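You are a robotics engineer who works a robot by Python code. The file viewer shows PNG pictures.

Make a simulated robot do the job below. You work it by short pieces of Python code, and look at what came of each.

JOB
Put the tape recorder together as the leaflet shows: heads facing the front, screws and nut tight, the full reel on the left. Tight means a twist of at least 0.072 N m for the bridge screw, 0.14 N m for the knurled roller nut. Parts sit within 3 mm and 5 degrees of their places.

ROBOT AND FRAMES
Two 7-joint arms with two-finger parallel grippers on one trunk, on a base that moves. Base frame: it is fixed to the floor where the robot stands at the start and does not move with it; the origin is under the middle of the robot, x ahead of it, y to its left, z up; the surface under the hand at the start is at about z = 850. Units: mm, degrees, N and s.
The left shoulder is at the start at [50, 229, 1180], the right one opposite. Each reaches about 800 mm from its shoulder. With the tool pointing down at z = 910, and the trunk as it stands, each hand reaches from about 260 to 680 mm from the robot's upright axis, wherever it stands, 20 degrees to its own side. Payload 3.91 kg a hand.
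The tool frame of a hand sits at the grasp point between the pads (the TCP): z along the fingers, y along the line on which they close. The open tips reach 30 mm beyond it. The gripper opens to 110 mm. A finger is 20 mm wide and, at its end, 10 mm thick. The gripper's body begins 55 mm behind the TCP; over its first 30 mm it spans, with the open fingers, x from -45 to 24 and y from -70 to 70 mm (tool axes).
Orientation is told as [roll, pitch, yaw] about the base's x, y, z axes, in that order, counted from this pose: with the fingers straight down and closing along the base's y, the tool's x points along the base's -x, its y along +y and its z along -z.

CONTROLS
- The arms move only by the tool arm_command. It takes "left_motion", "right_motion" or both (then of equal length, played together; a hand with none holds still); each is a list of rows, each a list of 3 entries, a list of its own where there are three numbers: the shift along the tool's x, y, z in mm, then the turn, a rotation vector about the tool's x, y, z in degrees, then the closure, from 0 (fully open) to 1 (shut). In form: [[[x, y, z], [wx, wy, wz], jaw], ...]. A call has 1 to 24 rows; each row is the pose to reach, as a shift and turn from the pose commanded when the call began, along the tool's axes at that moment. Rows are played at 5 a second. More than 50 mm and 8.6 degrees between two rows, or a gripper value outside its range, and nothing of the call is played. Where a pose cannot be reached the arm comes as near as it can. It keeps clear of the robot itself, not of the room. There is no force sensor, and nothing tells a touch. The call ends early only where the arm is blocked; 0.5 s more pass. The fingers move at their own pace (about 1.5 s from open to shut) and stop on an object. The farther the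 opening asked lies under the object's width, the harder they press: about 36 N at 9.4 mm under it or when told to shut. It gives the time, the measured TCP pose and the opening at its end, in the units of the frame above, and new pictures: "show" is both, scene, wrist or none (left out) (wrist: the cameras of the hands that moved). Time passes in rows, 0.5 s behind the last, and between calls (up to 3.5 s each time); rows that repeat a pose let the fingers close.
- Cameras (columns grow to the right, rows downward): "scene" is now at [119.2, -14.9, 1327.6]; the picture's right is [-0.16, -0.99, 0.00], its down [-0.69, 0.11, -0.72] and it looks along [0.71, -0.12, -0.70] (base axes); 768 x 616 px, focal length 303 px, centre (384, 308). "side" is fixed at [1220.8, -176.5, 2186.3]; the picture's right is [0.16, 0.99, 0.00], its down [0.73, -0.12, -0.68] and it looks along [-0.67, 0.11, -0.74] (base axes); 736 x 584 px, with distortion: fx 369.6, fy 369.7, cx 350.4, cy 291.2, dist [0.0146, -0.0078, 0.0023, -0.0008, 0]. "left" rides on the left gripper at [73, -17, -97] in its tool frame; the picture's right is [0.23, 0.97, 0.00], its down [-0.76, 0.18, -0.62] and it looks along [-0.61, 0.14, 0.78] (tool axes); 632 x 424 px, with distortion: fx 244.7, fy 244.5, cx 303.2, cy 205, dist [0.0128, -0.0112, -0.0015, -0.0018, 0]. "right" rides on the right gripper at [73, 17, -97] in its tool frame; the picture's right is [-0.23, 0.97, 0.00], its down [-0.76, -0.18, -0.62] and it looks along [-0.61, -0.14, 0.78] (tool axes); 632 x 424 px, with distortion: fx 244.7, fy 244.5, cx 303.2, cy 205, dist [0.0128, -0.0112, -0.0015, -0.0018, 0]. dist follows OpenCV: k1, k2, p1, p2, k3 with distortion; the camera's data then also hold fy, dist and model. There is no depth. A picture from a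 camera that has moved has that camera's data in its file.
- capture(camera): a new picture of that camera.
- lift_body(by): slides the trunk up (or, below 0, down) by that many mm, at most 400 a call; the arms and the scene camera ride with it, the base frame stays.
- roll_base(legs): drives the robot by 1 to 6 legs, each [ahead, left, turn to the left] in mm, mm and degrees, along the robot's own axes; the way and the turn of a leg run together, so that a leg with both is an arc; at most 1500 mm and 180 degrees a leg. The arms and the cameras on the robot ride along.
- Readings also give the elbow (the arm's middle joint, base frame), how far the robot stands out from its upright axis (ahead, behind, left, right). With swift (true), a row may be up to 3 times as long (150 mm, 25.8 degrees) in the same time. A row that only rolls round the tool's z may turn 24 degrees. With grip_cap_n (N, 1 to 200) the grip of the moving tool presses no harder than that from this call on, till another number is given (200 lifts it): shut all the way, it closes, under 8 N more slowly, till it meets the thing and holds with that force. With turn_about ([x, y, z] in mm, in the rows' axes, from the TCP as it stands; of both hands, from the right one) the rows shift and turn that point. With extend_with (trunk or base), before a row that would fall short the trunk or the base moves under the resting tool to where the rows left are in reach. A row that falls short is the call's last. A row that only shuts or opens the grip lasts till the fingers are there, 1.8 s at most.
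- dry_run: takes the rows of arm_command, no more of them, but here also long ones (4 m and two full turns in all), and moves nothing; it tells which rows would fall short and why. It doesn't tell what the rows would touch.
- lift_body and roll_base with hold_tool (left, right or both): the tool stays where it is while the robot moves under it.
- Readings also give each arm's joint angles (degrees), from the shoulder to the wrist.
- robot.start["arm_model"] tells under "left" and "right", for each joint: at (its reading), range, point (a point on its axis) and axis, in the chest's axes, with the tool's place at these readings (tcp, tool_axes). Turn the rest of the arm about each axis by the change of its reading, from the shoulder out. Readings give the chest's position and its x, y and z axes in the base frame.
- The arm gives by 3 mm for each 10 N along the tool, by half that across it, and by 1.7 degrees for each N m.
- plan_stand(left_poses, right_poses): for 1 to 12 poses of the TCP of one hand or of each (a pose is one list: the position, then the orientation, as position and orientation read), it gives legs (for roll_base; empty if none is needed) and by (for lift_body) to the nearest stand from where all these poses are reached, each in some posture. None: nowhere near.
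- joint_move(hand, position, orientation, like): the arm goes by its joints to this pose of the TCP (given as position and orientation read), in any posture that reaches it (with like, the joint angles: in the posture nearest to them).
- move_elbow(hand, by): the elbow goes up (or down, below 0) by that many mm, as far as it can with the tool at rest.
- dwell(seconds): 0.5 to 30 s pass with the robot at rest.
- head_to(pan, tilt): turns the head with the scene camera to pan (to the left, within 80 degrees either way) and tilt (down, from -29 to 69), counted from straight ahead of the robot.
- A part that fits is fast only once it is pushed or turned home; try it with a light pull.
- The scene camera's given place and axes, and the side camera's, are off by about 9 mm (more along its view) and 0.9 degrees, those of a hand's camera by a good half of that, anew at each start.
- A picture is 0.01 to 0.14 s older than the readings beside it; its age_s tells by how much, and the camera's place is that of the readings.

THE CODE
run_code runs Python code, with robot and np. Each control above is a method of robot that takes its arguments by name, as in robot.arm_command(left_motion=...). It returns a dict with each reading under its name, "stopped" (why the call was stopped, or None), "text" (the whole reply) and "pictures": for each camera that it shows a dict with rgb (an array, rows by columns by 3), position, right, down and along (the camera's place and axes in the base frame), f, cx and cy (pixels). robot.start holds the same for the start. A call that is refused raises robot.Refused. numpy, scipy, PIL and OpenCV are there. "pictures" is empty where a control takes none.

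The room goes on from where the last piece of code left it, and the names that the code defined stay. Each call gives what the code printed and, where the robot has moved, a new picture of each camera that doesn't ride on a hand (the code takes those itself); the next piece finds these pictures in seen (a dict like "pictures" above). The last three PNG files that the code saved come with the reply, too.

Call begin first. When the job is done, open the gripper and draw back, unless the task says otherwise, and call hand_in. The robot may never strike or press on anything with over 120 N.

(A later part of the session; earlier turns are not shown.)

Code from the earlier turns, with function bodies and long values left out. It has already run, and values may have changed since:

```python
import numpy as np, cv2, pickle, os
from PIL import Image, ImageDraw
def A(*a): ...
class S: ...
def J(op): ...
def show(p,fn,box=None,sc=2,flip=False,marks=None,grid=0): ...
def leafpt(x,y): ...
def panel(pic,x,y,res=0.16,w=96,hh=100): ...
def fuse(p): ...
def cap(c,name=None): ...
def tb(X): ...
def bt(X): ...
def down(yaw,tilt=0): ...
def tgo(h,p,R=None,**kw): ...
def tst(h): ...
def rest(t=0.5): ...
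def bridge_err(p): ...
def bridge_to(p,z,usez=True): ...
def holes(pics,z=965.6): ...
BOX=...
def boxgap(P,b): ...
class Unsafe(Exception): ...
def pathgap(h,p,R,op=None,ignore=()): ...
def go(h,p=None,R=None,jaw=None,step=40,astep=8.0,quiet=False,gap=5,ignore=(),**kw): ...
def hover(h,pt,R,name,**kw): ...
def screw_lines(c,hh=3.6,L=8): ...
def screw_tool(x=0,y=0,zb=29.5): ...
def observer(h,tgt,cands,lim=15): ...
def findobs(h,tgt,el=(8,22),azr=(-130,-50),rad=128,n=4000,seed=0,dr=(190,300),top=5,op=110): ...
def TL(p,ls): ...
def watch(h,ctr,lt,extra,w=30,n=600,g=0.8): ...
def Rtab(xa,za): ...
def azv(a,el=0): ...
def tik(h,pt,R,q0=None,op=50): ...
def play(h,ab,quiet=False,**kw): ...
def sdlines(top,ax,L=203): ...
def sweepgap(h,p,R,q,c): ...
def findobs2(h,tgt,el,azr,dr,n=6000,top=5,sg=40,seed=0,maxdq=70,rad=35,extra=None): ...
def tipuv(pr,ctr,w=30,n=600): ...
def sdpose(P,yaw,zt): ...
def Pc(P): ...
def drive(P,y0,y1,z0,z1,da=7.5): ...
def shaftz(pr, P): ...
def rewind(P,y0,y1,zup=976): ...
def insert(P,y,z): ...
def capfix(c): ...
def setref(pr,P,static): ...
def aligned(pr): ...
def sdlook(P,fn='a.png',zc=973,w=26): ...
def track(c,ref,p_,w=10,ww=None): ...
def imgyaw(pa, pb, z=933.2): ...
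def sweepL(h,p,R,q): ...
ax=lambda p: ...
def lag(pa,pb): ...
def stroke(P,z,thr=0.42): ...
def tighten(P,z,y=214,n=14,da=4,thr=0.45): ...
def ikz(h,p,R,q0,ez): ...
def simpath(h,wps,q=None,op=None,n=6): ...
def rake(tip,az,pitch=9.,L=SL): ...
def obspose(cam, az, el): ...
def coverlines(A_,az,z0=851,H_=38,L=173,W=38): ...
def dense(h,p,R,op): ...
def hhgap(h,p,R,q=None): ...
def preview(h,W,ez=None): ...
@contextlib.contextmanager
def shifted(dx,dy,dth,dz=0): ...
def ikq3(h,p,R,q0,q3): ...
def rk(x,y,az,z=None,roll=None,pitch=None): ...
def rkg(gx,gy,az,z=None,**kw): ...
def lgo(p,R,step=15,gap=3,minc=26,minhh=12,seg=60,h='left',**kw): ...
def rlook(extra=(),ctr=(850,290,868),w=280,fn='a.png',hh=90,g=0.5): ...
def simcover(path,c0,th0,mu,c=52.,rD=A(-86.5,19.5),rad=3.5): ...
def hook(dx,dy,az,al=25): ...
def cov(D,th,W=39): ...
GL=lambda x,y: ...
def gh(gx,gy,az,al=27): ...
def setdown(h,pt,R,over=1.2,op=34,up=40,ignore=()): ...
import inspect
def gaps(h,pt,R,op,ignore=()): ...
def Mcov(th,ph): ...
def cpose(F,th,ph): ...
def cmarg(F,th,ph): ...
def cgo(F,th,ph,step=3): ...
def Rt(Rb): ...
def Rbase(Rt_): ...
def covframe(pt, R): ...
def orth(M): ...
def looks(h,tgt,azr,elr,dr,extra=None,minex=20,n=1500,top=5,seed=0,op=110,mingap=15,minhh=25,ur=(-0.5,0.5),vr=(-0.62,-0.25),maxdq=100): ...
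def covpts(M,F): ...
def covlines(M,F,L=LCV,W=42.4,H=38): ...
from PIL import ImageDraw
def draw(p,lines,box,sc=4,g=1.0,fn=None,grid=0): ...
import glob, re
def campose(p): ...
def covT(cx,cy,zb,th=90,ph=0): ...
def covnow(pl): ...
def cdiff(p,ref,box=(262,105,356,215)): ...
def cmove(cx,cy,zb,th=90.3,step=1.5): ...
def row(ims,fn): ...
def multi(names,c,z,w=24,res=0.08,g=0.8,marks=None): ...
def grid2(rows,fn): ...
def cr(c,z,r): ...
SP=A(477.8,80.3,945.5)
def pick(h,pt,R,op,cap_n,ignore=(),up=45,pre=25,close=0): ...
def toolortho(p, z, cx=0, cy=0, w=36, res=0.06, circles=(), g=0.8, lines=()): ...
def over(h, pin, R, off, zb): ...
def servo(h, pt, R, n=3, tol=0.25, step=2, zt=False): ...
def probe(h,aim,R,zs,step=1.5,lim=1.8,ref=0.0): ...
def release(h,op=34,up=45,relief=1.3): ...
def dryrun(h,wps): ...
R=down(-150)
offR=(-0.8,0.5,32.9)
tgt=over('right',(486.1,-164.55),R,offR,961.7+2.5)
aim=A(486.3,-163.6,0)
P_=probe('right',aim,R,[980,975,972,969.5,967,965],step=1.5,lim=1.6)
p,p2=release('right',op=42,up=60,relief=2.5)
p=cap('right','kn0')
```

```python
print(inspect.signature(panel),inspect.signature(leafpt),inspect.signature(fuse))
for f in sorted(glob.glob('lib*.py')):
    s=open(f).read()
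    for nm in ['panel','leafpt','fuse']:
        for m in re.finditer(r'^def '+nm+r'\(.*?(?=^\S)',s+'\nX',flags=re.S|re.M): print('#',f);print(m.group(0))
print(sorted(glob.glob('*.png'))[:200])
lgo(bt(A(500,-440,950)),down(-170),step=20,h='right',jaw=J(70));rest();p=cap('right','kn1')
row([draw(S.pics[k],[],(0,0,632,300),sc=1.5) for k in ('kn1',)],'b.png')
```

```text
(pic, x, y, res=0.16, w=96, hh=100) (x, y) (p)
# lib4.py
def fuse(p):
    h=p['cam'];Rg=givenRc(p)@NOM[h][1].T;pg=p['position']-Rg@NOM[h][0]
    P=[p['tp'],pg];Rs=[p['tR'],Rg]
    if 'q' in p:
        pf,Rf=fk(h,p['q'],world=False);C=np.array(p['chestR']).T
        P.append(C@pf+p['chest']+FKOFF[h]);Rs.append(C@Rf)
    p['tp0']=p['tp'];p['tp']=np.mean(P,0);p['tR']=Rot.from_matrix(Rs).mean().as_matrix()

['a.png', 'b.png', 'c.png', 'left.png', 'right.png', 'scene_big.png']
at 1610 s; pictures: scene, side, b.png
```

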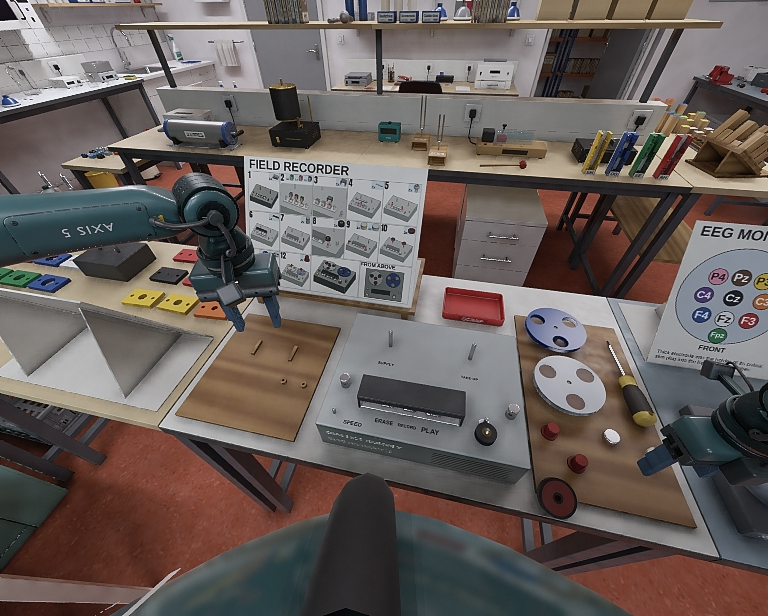

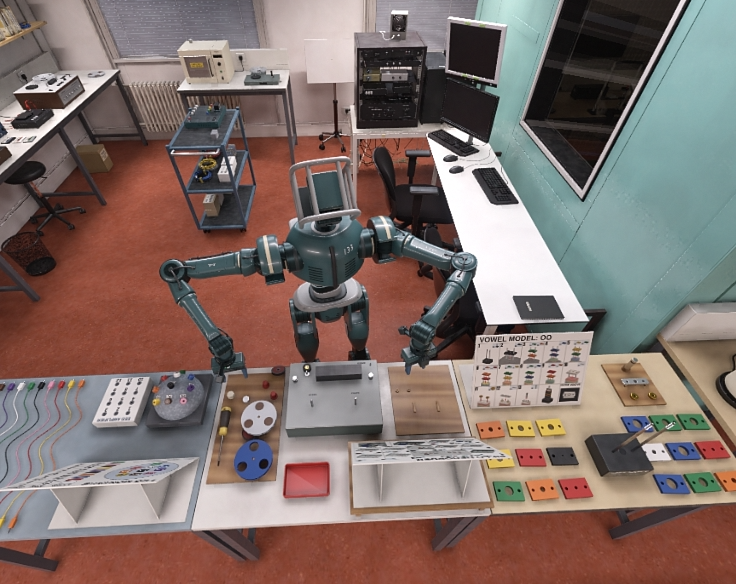

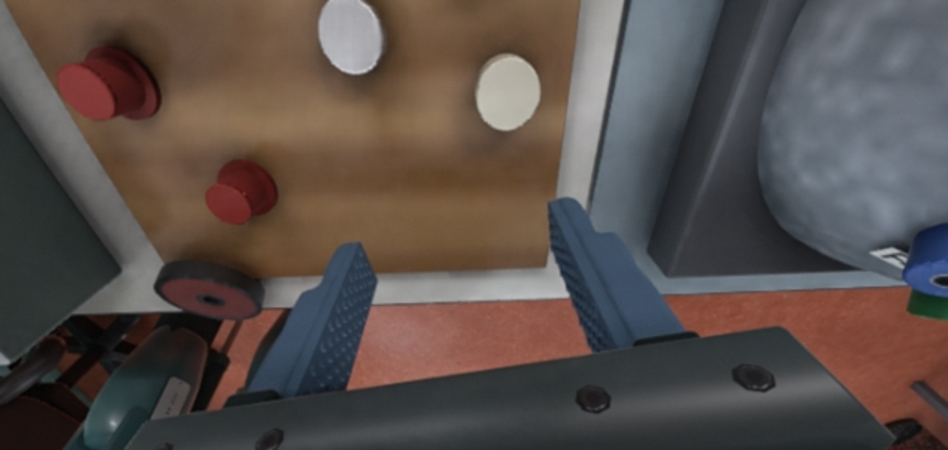

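```python
KN=(542,-464);NU=(564,-403)
grid2([multi(['kn0','kn1'],KN,875,w=44,res=0.11)+multi(['kn0','kn1'],NU,870,w=44,res=0.11)],'a.png')
ims=[]
for k in ['L10','L11','L12','L13','L14','L258','L2137','L2236','L2356']:
    im=Image.fromarray(S.pics[k]['rgb']);ImageDraw.Draw(im).text((5,5),k,fill=(255,0,0));ims.append(im.resize((474,318)))
grid2([ims[:3],ims[3:6],ims[6:]],'b.png')
```

```text
at 1610 s; pictures: a.png, b.png
```

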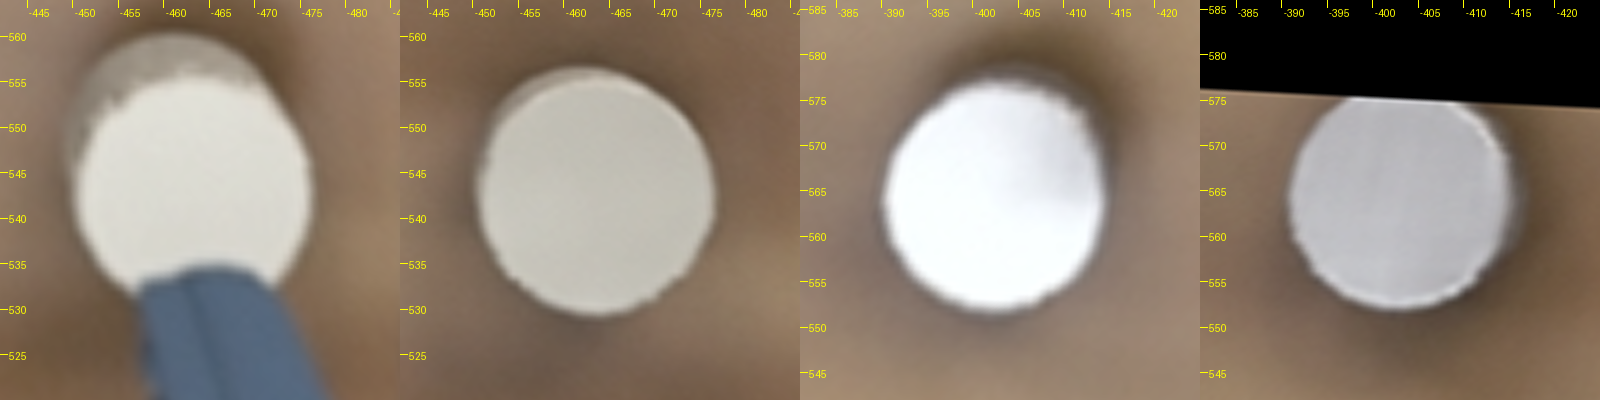

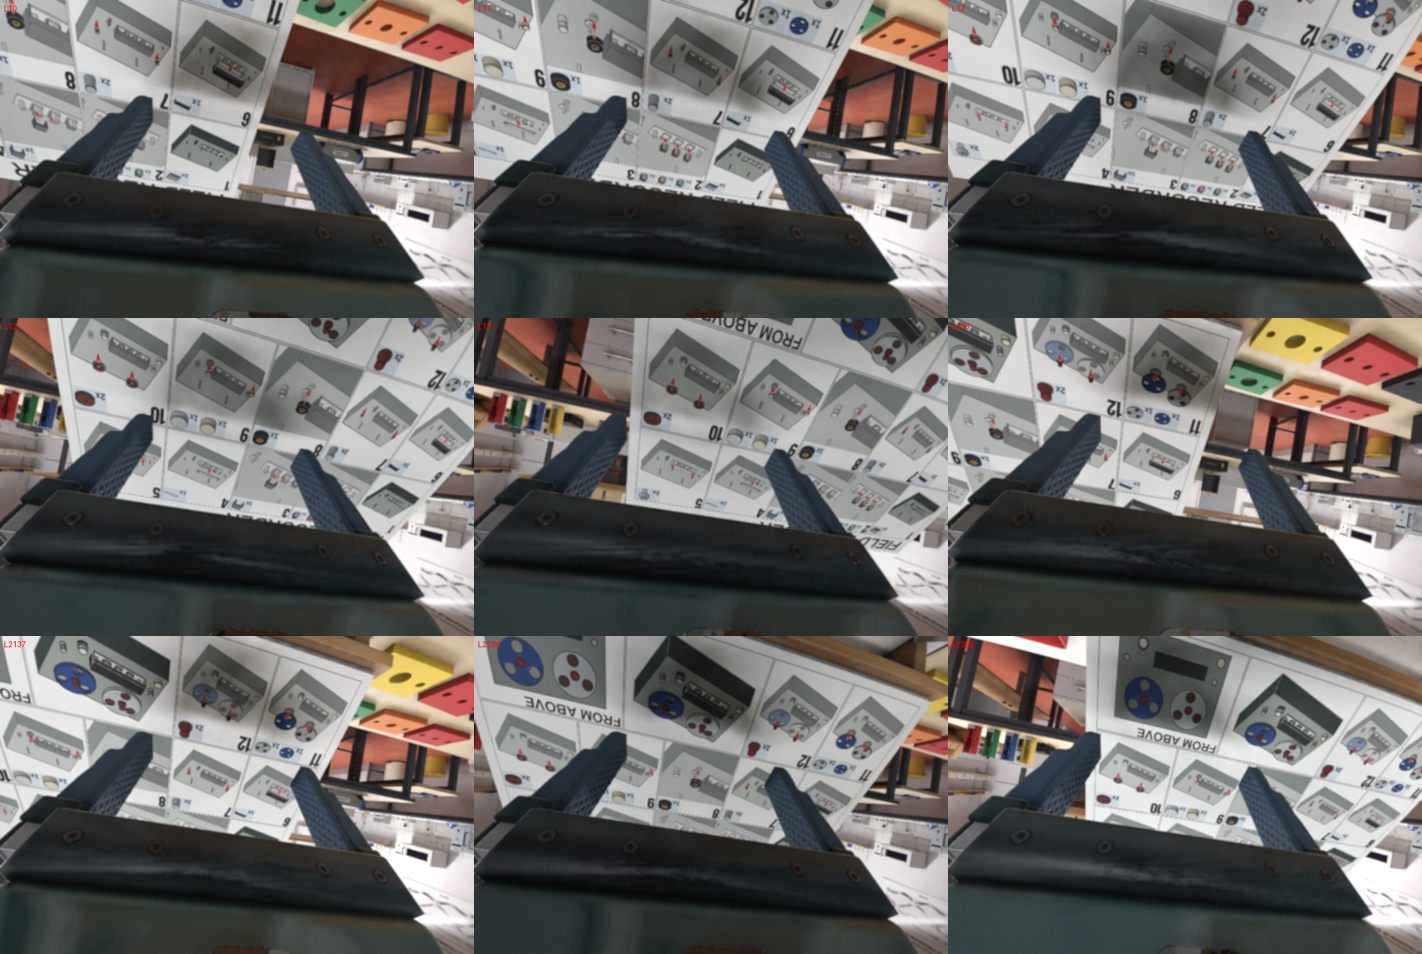

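```python
def cr180(k,box,sc=5):
    im=Image.fromarray((255*(S.pics[k]['rgb']/255.)**0.75).astype(np.uint8)).crop(box);return im.resize((im.width*sc,im.height*sc),Image.BICUBIC).rotate(180)
row([cr180('L13',(215,20,375,175)),cr180('L14',(215,0,375,170))],'a.png')
row([cr180('L2356',(205,0,400,160)),cr180('L2236',(200,0,390,160))],'b.png')
row([cr180('L258',(220,0,380,160)),cr180('L2137',(220,0,380,160))],'c.png')
```

```text
at 1610 s; pictures: a.png, b.png, c.png
```

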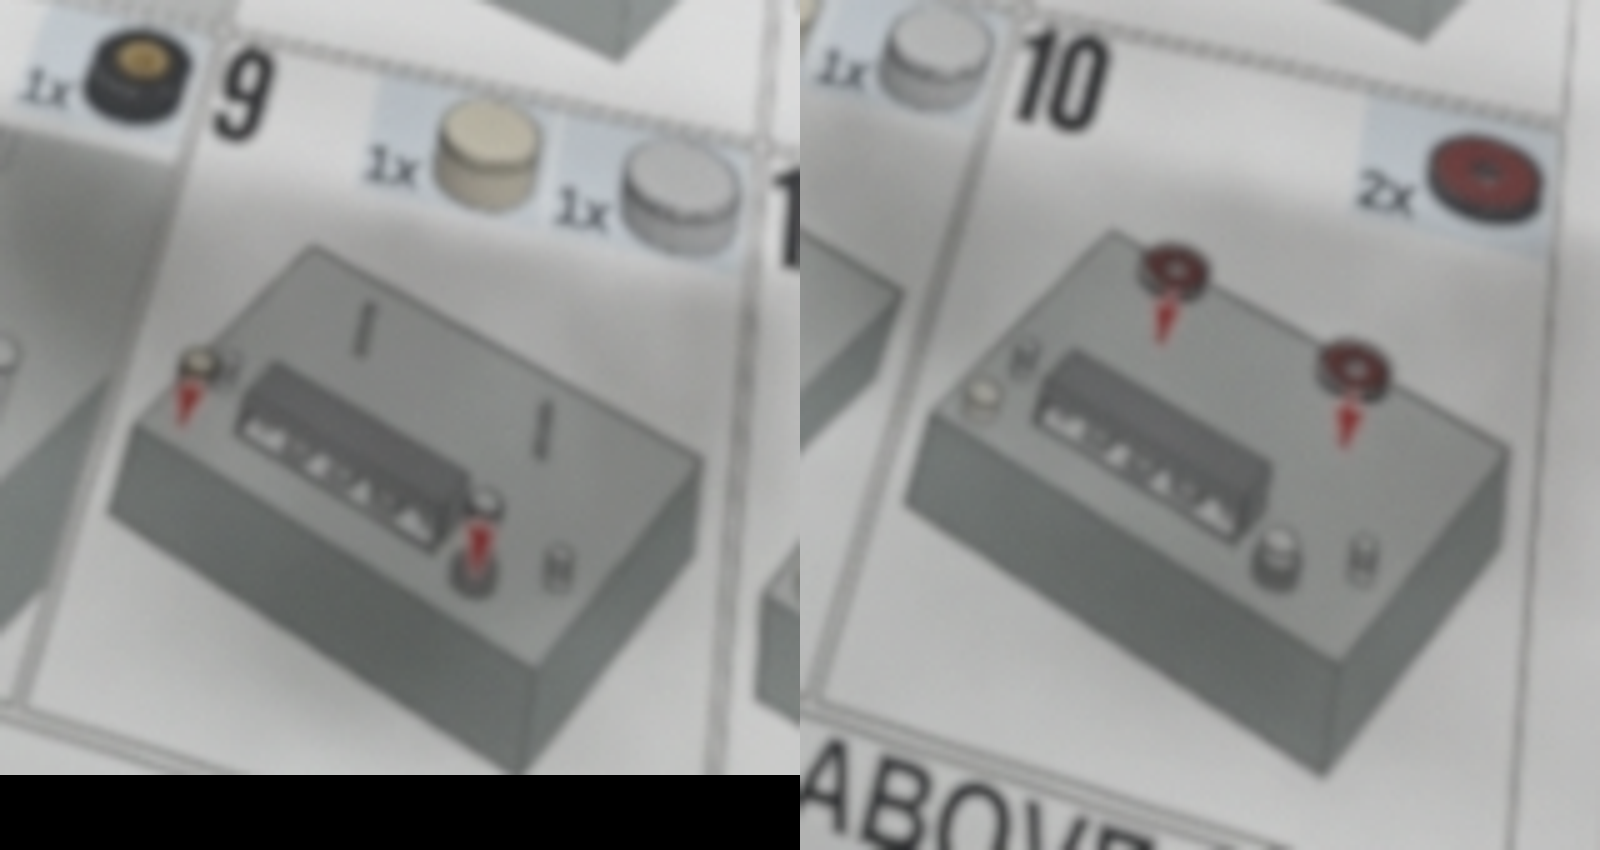

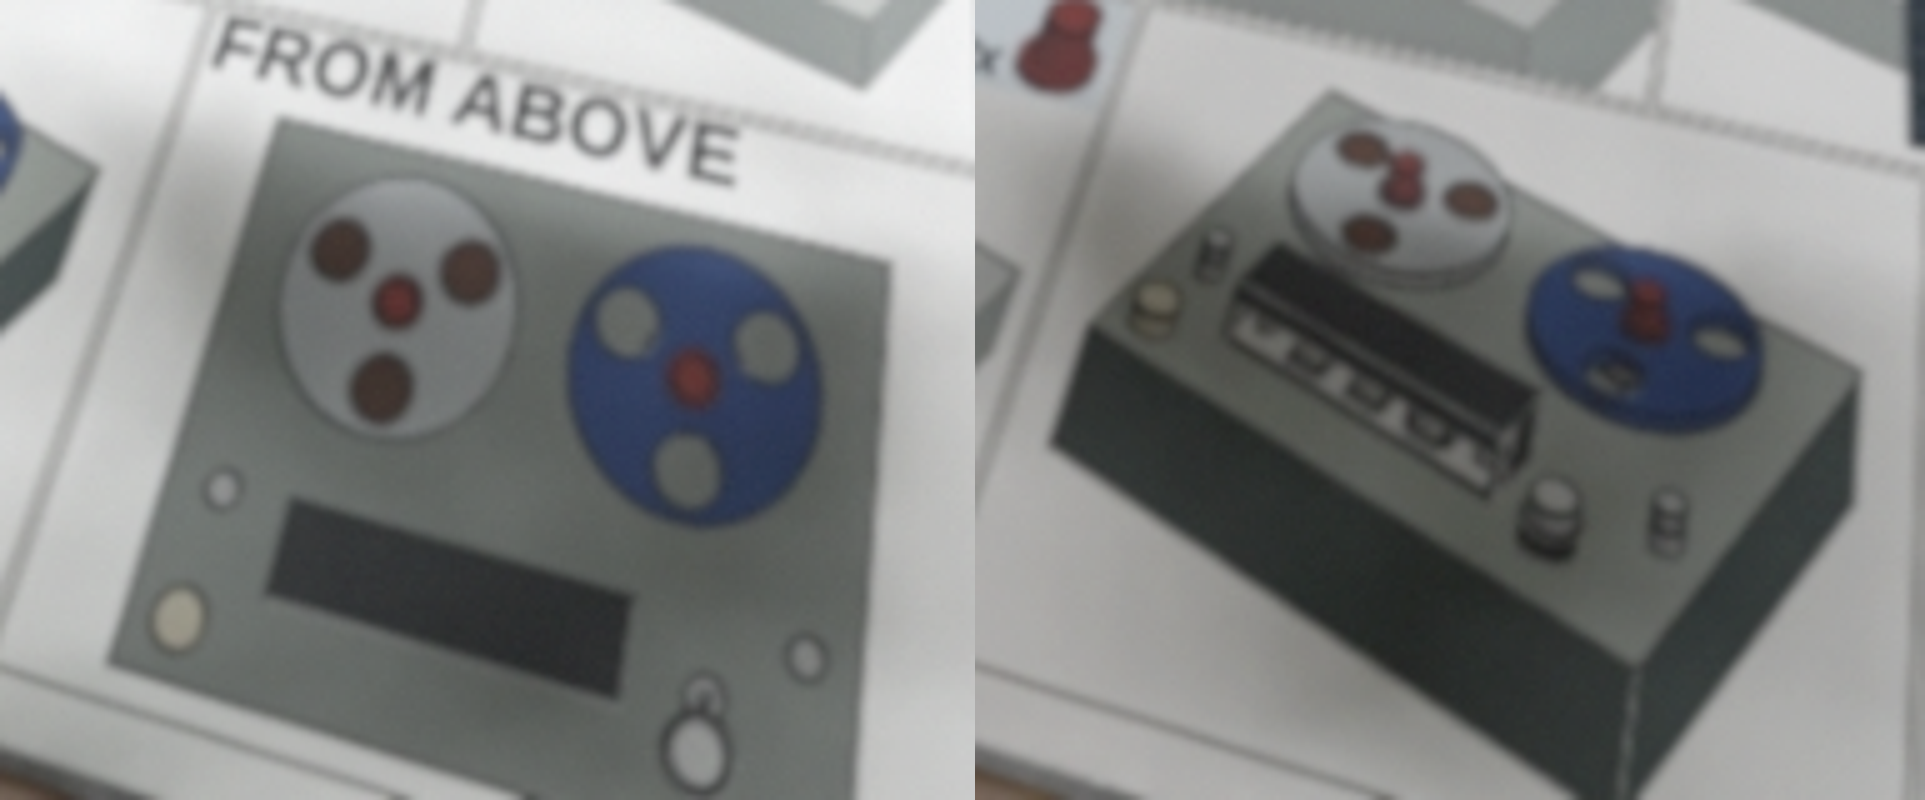

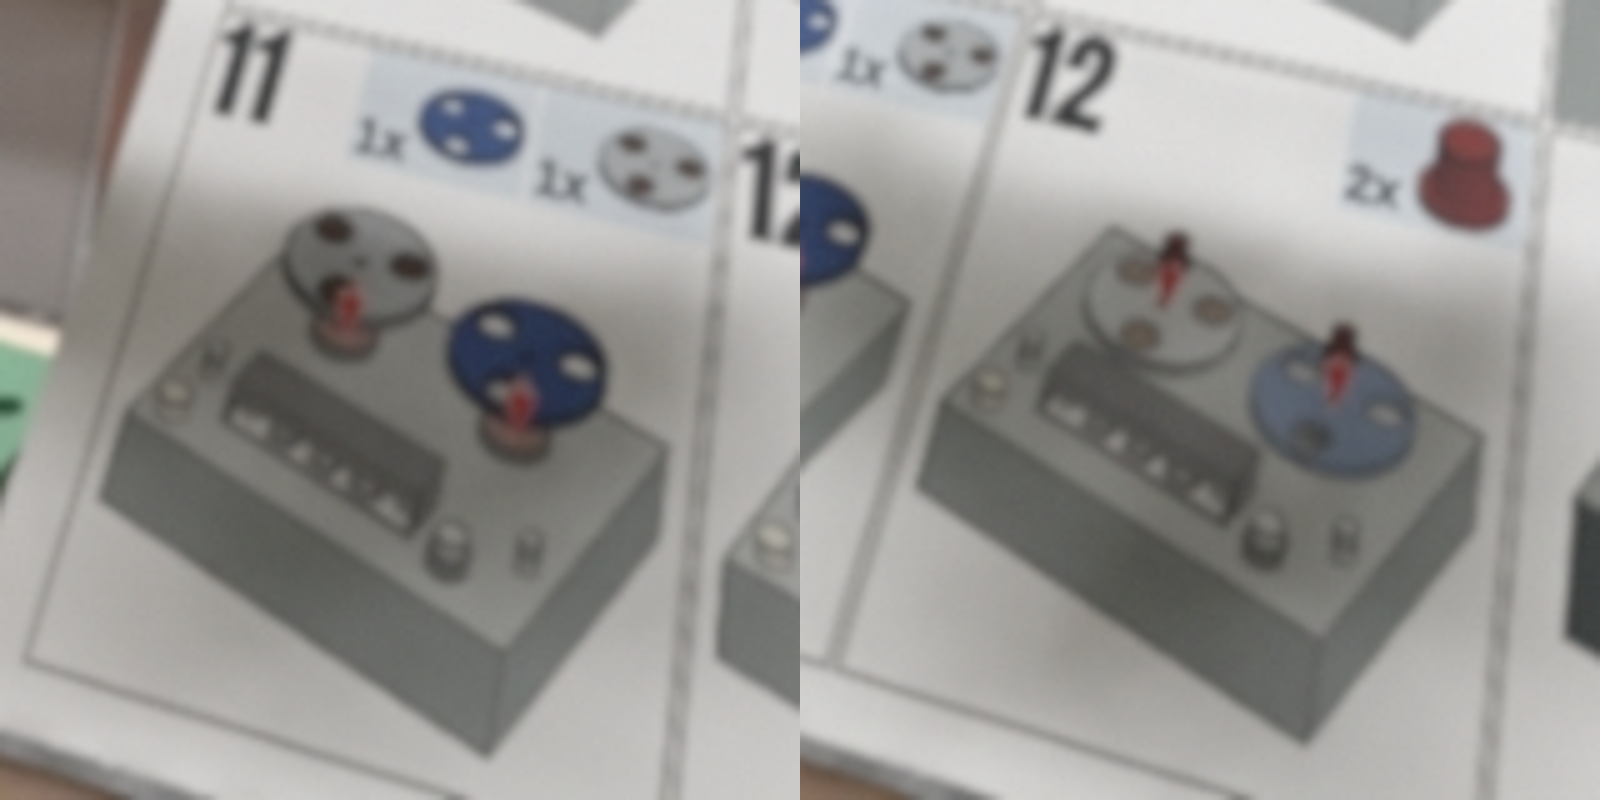

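```python
lgo(bt(A(560,300,1080)),down(20),step=25)
R=down(-90)
BOX['nut']=(552,577,-415,-390,871);BOX['cap1']=(541,569,-324,-296,886);BOX['cap2']=(491,519,-359,-331,886)
print(gaps('right',A(542.4,-463.5,890.5),R,44),tik('right',A(542.4,-463.5,890.5),R))
lgo(bt(A(530,-450,975)),down(-130),step=20,h='right',jaw=J(44))
KP=pick('right',(542.4,-463.5,890.5),R,44,12,up=55)
zt_=tb(KP[1]['tp'])[2]-875;print(zt_)
row([toolortho(p,zt_,w=44,res=0.08,circles=[(0,0,13)]) for p in KP],'a.png')
```

```text
{'table': 9.5, 'boardR': 2.5, 'sdriver': 7.6} (array([  63.,   87., -101.,  105., -103.,   54.,  -55.]), np.float64(0.02), array([ 334., -585., 1261.]), {})
 fine err [-0.84 -0.4  -2.37] [ 0.25 -0.09 -0.08] 
 fine err [-0.09  0.33  0.14] [-0.18 -0.15 -0.04] 
at [ 542.5 -463.9  891.1]
op 25.4 [ 542.7 -463.9  891.3]
op 25.4
16.343385717427736
at 1627 s; pictures: scene, side, a.png
```

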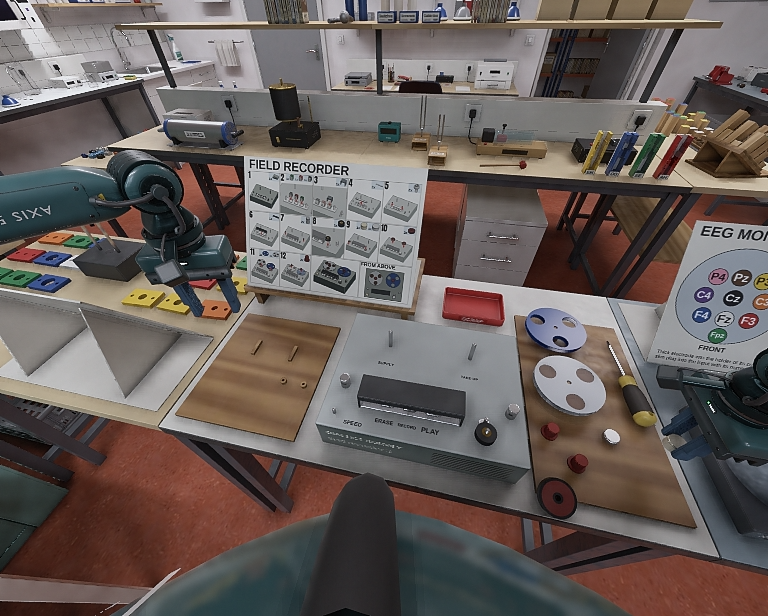

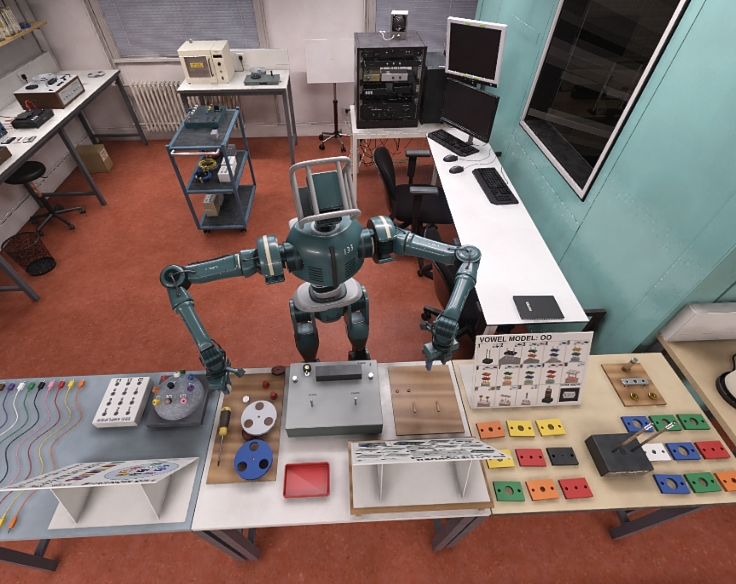

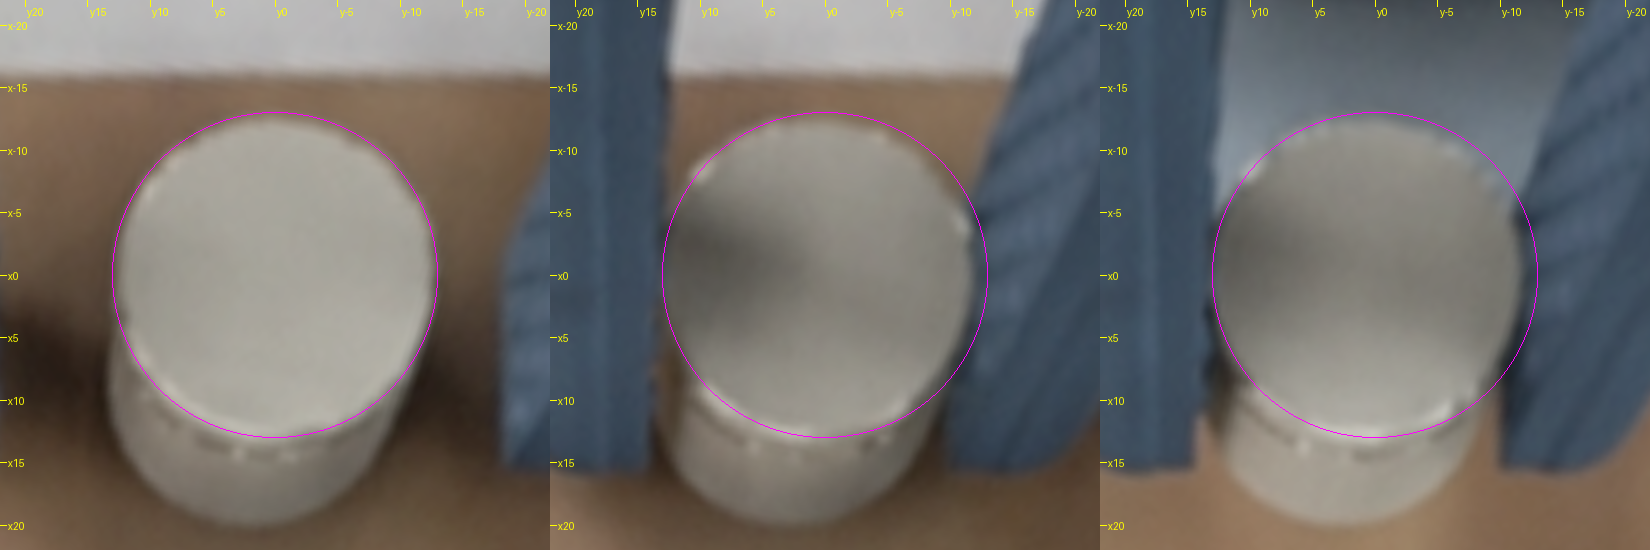

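```python
offK=(0.3,0.55,33.3)
lgo(bt(A(545,-420,1040)),R,step=20,h='right')
lgo(bt(A(560,-200,1045)),R,step=25,h='right')
pt=over('right',SP,R,offK,982)
lgo(bt(A(500,60,1040)),R,step=25,h='right')
lgo(bt(pt),R,step=12,h='right');rest();tst('right')
p=cap('right','kn_h');print(tb(p['tp']),pt)
row([toolortho(p,16.3,w=40,res=0.08,circles=[(0.3,0.55,12.7)]),multi([p],SP,945.5,w=30,res=0.06,marks=[cr(SP,945.5,3)])[0]],'b.png')
```

```text
right table p [ 477.42   80.25 1015.9 ] aim [ 477.25   80.   1015.3 ] yaw -90.1 rp [-0.2  0.3] op 25.4 q [  75    2  -88   94 -105   92   14] elb [ 528. -213. 1204.]
[ 477.42   80.37 1016.26] [ 477.25   80.   1015.3 ]
at 1641 s; pictures: scene, side, b.png
```

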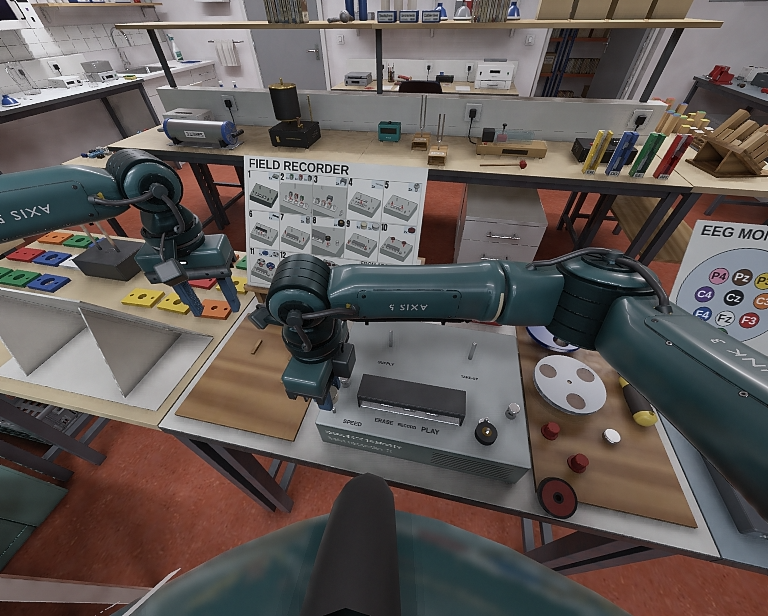

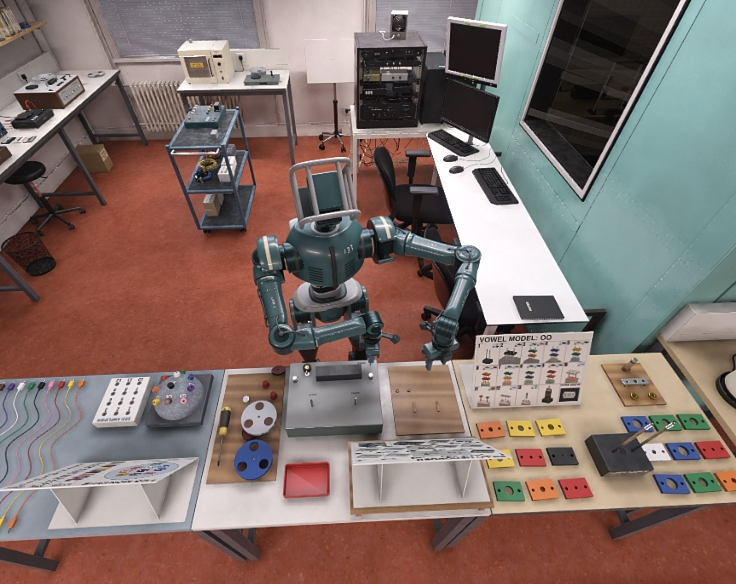

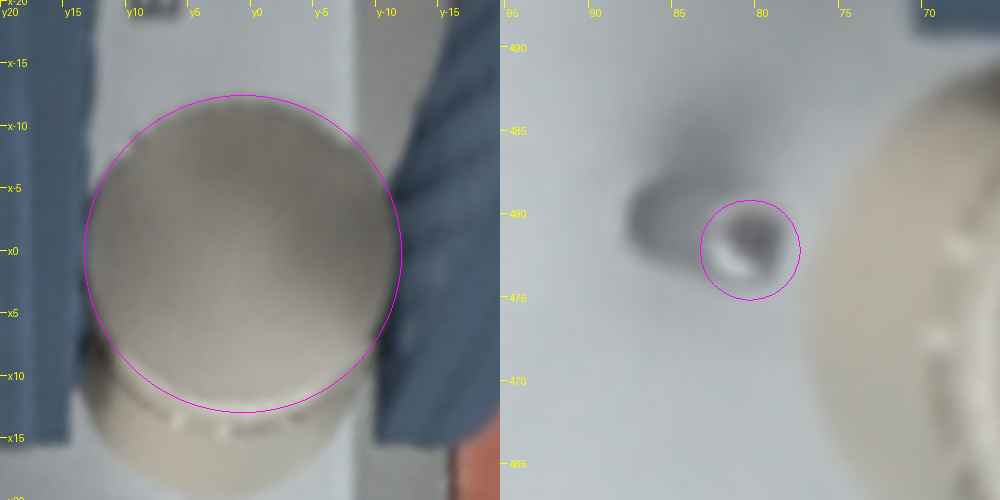

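```python
tgt=over('right',(478.3,80.2),R,offK,945.5+2.5);print(tgt)
tgo('right',tgt+A(0,0,8),R,step=5,quiet=True,gap=None)
aim,p=servo('right',tgt,R,n=2,tol=0.45)
P_=probe('right',aim,R,[976.5,973.5,970],step=1,lim=2.0)
row([toolortho(q,16.3,cx=3,w=40,res=0.1,circles=[(0.3,0.55,12.7)]) for q in [p]+P_],'a.png')
```

```text
[477.75  79.9  981.3 ]
servo [-0.01  0.03  1.06] aim off [0. 0. 0.]
 z 976.5 meas [478.28  80.32 977.7 ] dz 1.2 op 25.4
 z 973.5 meas [478.21  80.22 974.74] dz 1.24 op 25.4
 z 970 meas [477.74  80.46 970.6 ] dz 0.6 op 25.4
at 1648 s; pictures: scene, side, a.png
```

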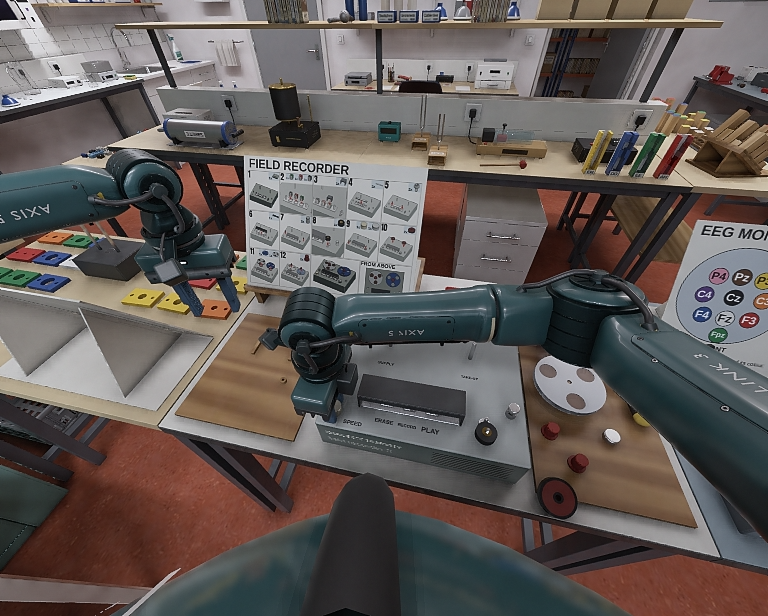

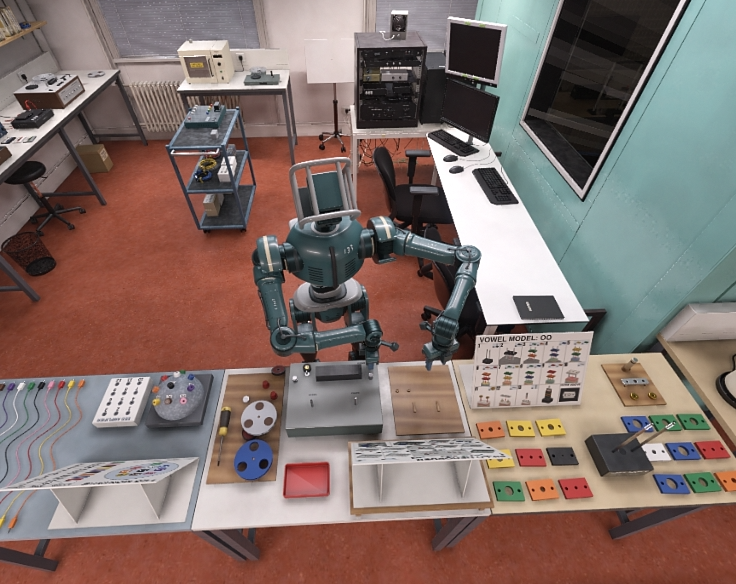

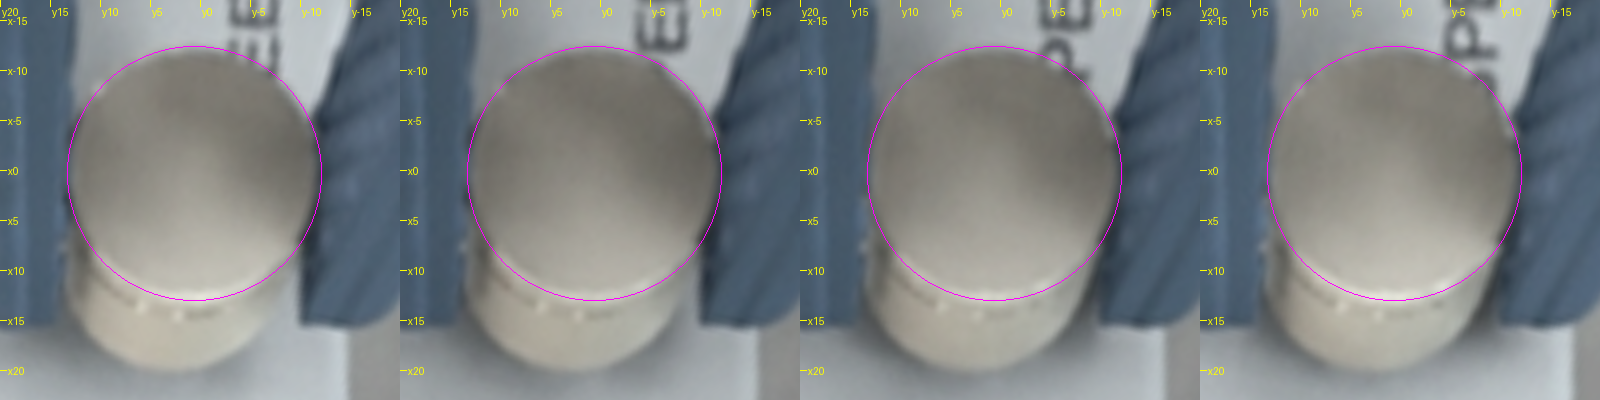

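```python
P_=probe('right',aim,R,[967.5,965,962.5],step=1,lim=5.0)
P2=probe('right',aim,R,[966,968.5],step=1,lim=9.0)
row([toolortho(q,16.3,cx=3,w=40,res=0.125,circles=[(0.3,0.55,12.7)]) for q in P_+P2],'a.png')
```

```text
z 967.5 meas [478.29  80.67 967.85] dz 0.35 op 25.4
 z 965 meas [477.75  80.06 966.61] dz 1.61 op 25.4
 z 962.5 meas [477.51  80.28 966.84] dz 4.34 op 25.4
 z 966 meas [477.57  80.36 967.22] dz 1.22 op 25.4
 z 968.5 meas [477.48  80.45 967.19] dz -1.31 op 25.4
at 1655 s; pictures: scene, side, a.png
```

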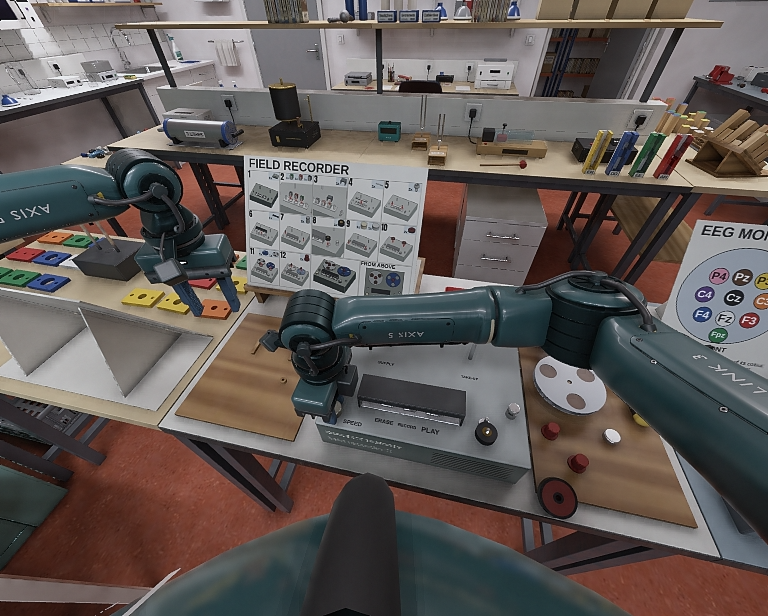

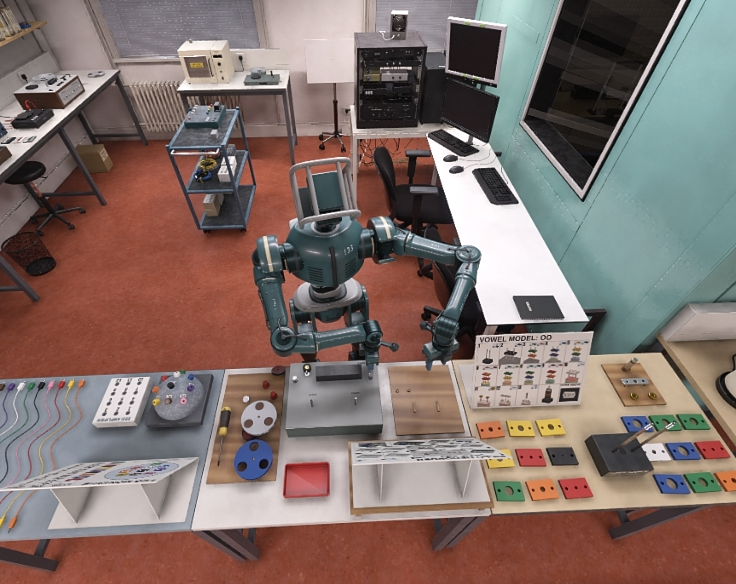

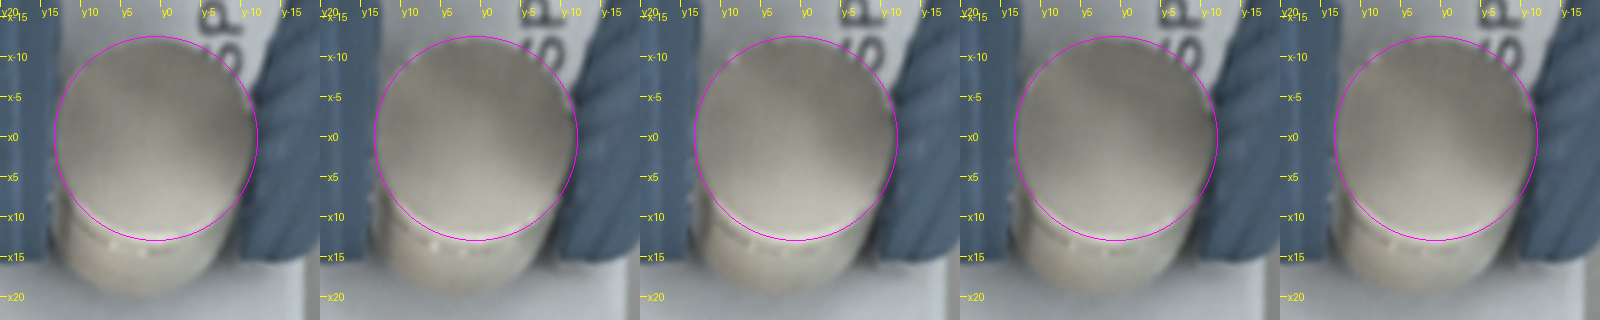

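```python
probe('right',aim,R,[965],step=1,lim=9)
p,p2=release('right',op=42,up=60,relief=1.2);BOX['speed']=(465,491,67,93,951)
row([draw(q,[],(220,60,380,260),sc=4,g=0.7) for q in(p,p2)],'a.png')
lgo(bt(A(540,-150,1045)),R,step=25,h='right')
lgo(bt(A(560,-390,1030)),R,step=25,h='right')
lgo(bt(A(564.4,-402.6,950)),R,step=15,h='right');rest();p=cap('right','nu0')
row(multi([p],(564.4,-402.6),870,w=40,marks=[cr((564.4,-402.6),870,12.1)]),'b.png')
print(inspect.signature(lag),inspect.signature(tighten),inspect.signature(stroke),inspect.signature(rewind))
```

```text
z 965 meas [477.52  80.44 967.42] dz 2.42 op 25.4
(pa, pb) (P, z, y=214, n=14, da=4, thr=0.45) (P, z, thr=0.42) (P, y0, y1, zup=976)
at 1672 s; pictures: scene, side, a.png, b.png
```

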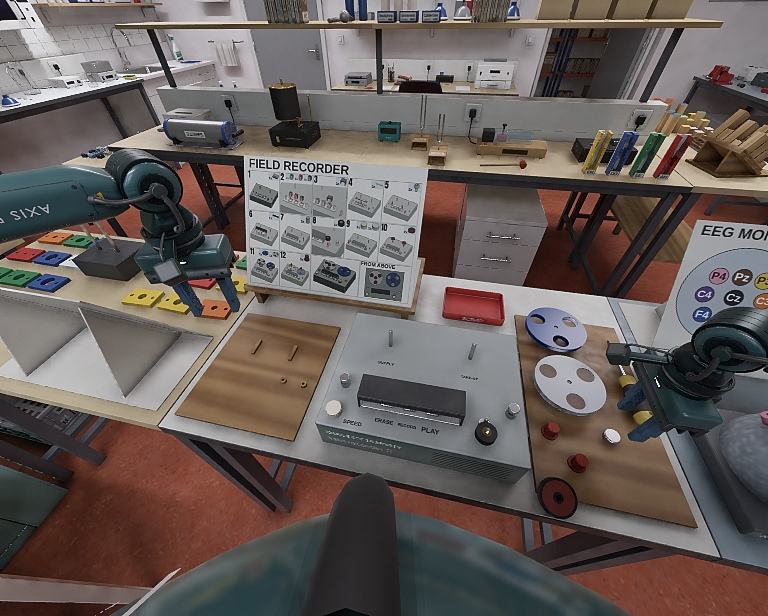

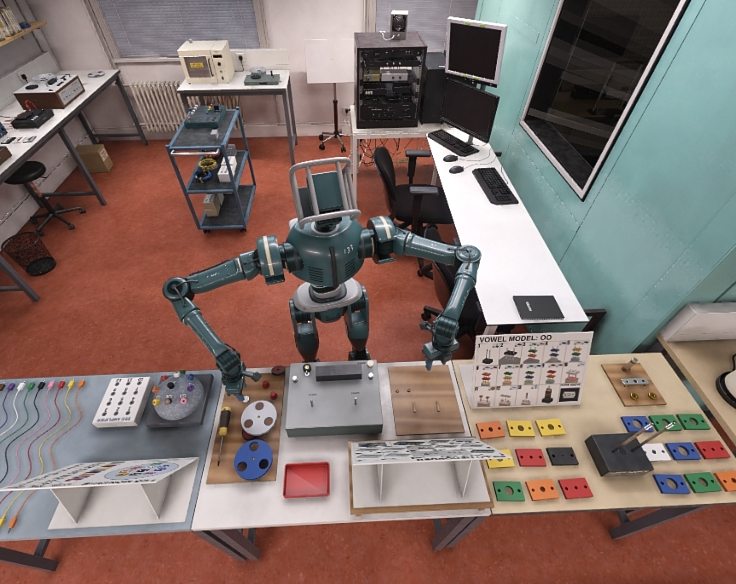

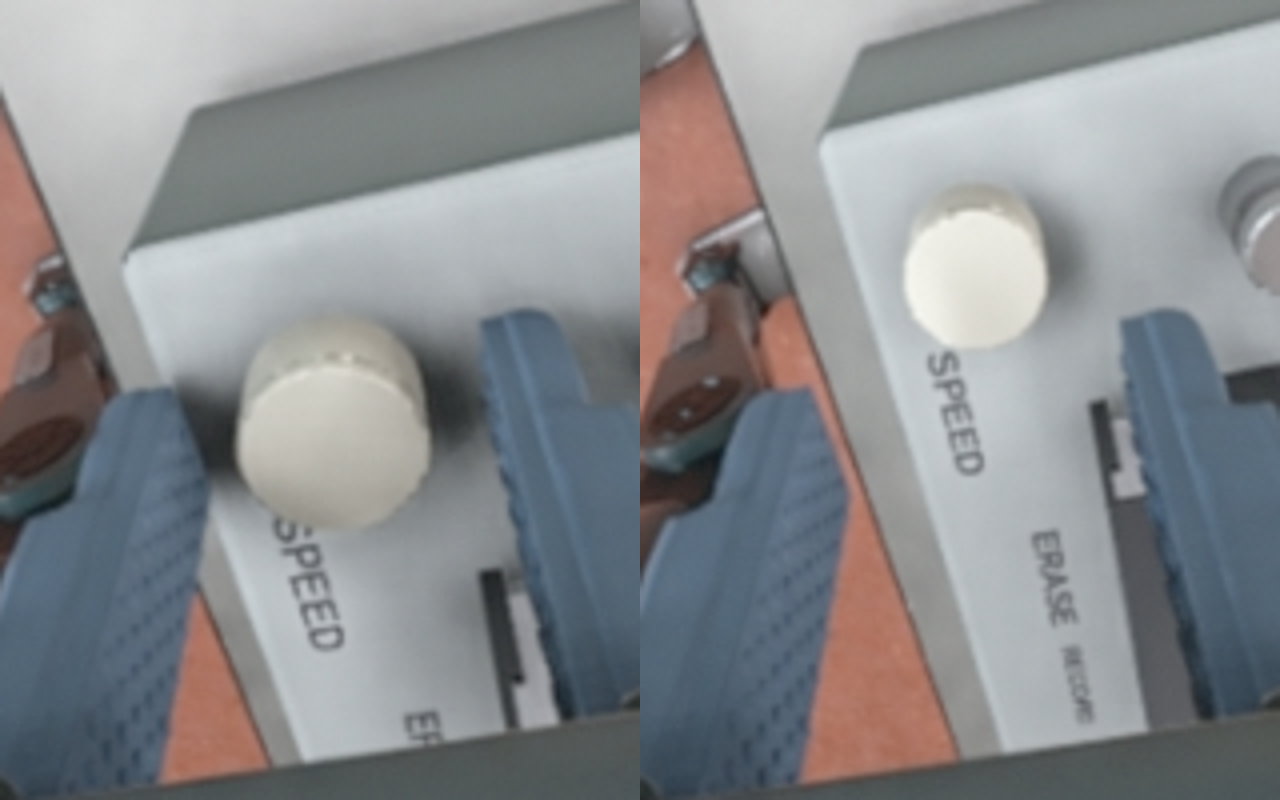

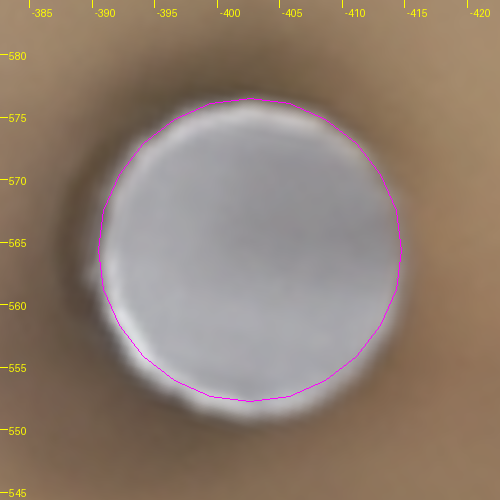

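```python
NP=pick('right',(563.9,-402.8,892.3),R,42,14,up=55,ignore=('nut',))
del BOX['nut']
zt_=tb(NP[1]['tp'])[2]-870.5;print(zt_)
row([toolortho(p,zt_,cx=2,w=40,res=0.07,circles=[(0,0,12.3)]) for p in NP],'a.png')
for y in (70,40,0,-60,-120,-180,-240):
    print(y,tik('right',A(485.9,-164.5,990),down(y),q0=A(75,49,-98,128,-108,82,-86-y))[:2],gaps('right',A(485.9,-164.5,987),down(y),36,ignore=('rpin',)))
```

```text
Traceback (most recent call last):
  File "code259", line 1, in <module>
    NP=pick('right',(563.9,-402.8,892.3),R,42,14,up=55,ignore=('nut',))
  File "code231", line 4, in pick
    fine(h,pt+A(0,0,pre),R,n=1,step=10,gap=1,ignore=ignore)
    ~~~~^^^^^^^^^^^^^^^^^^^^^^^^^^^^^^^^^^^^^^^^^^^^^^^^^^^
Unsafe: right to [ 563.9 -402.8  917.3]: {'wreel': np.float64(-6.7)}
at 1672 s; pictures: scene, side
```

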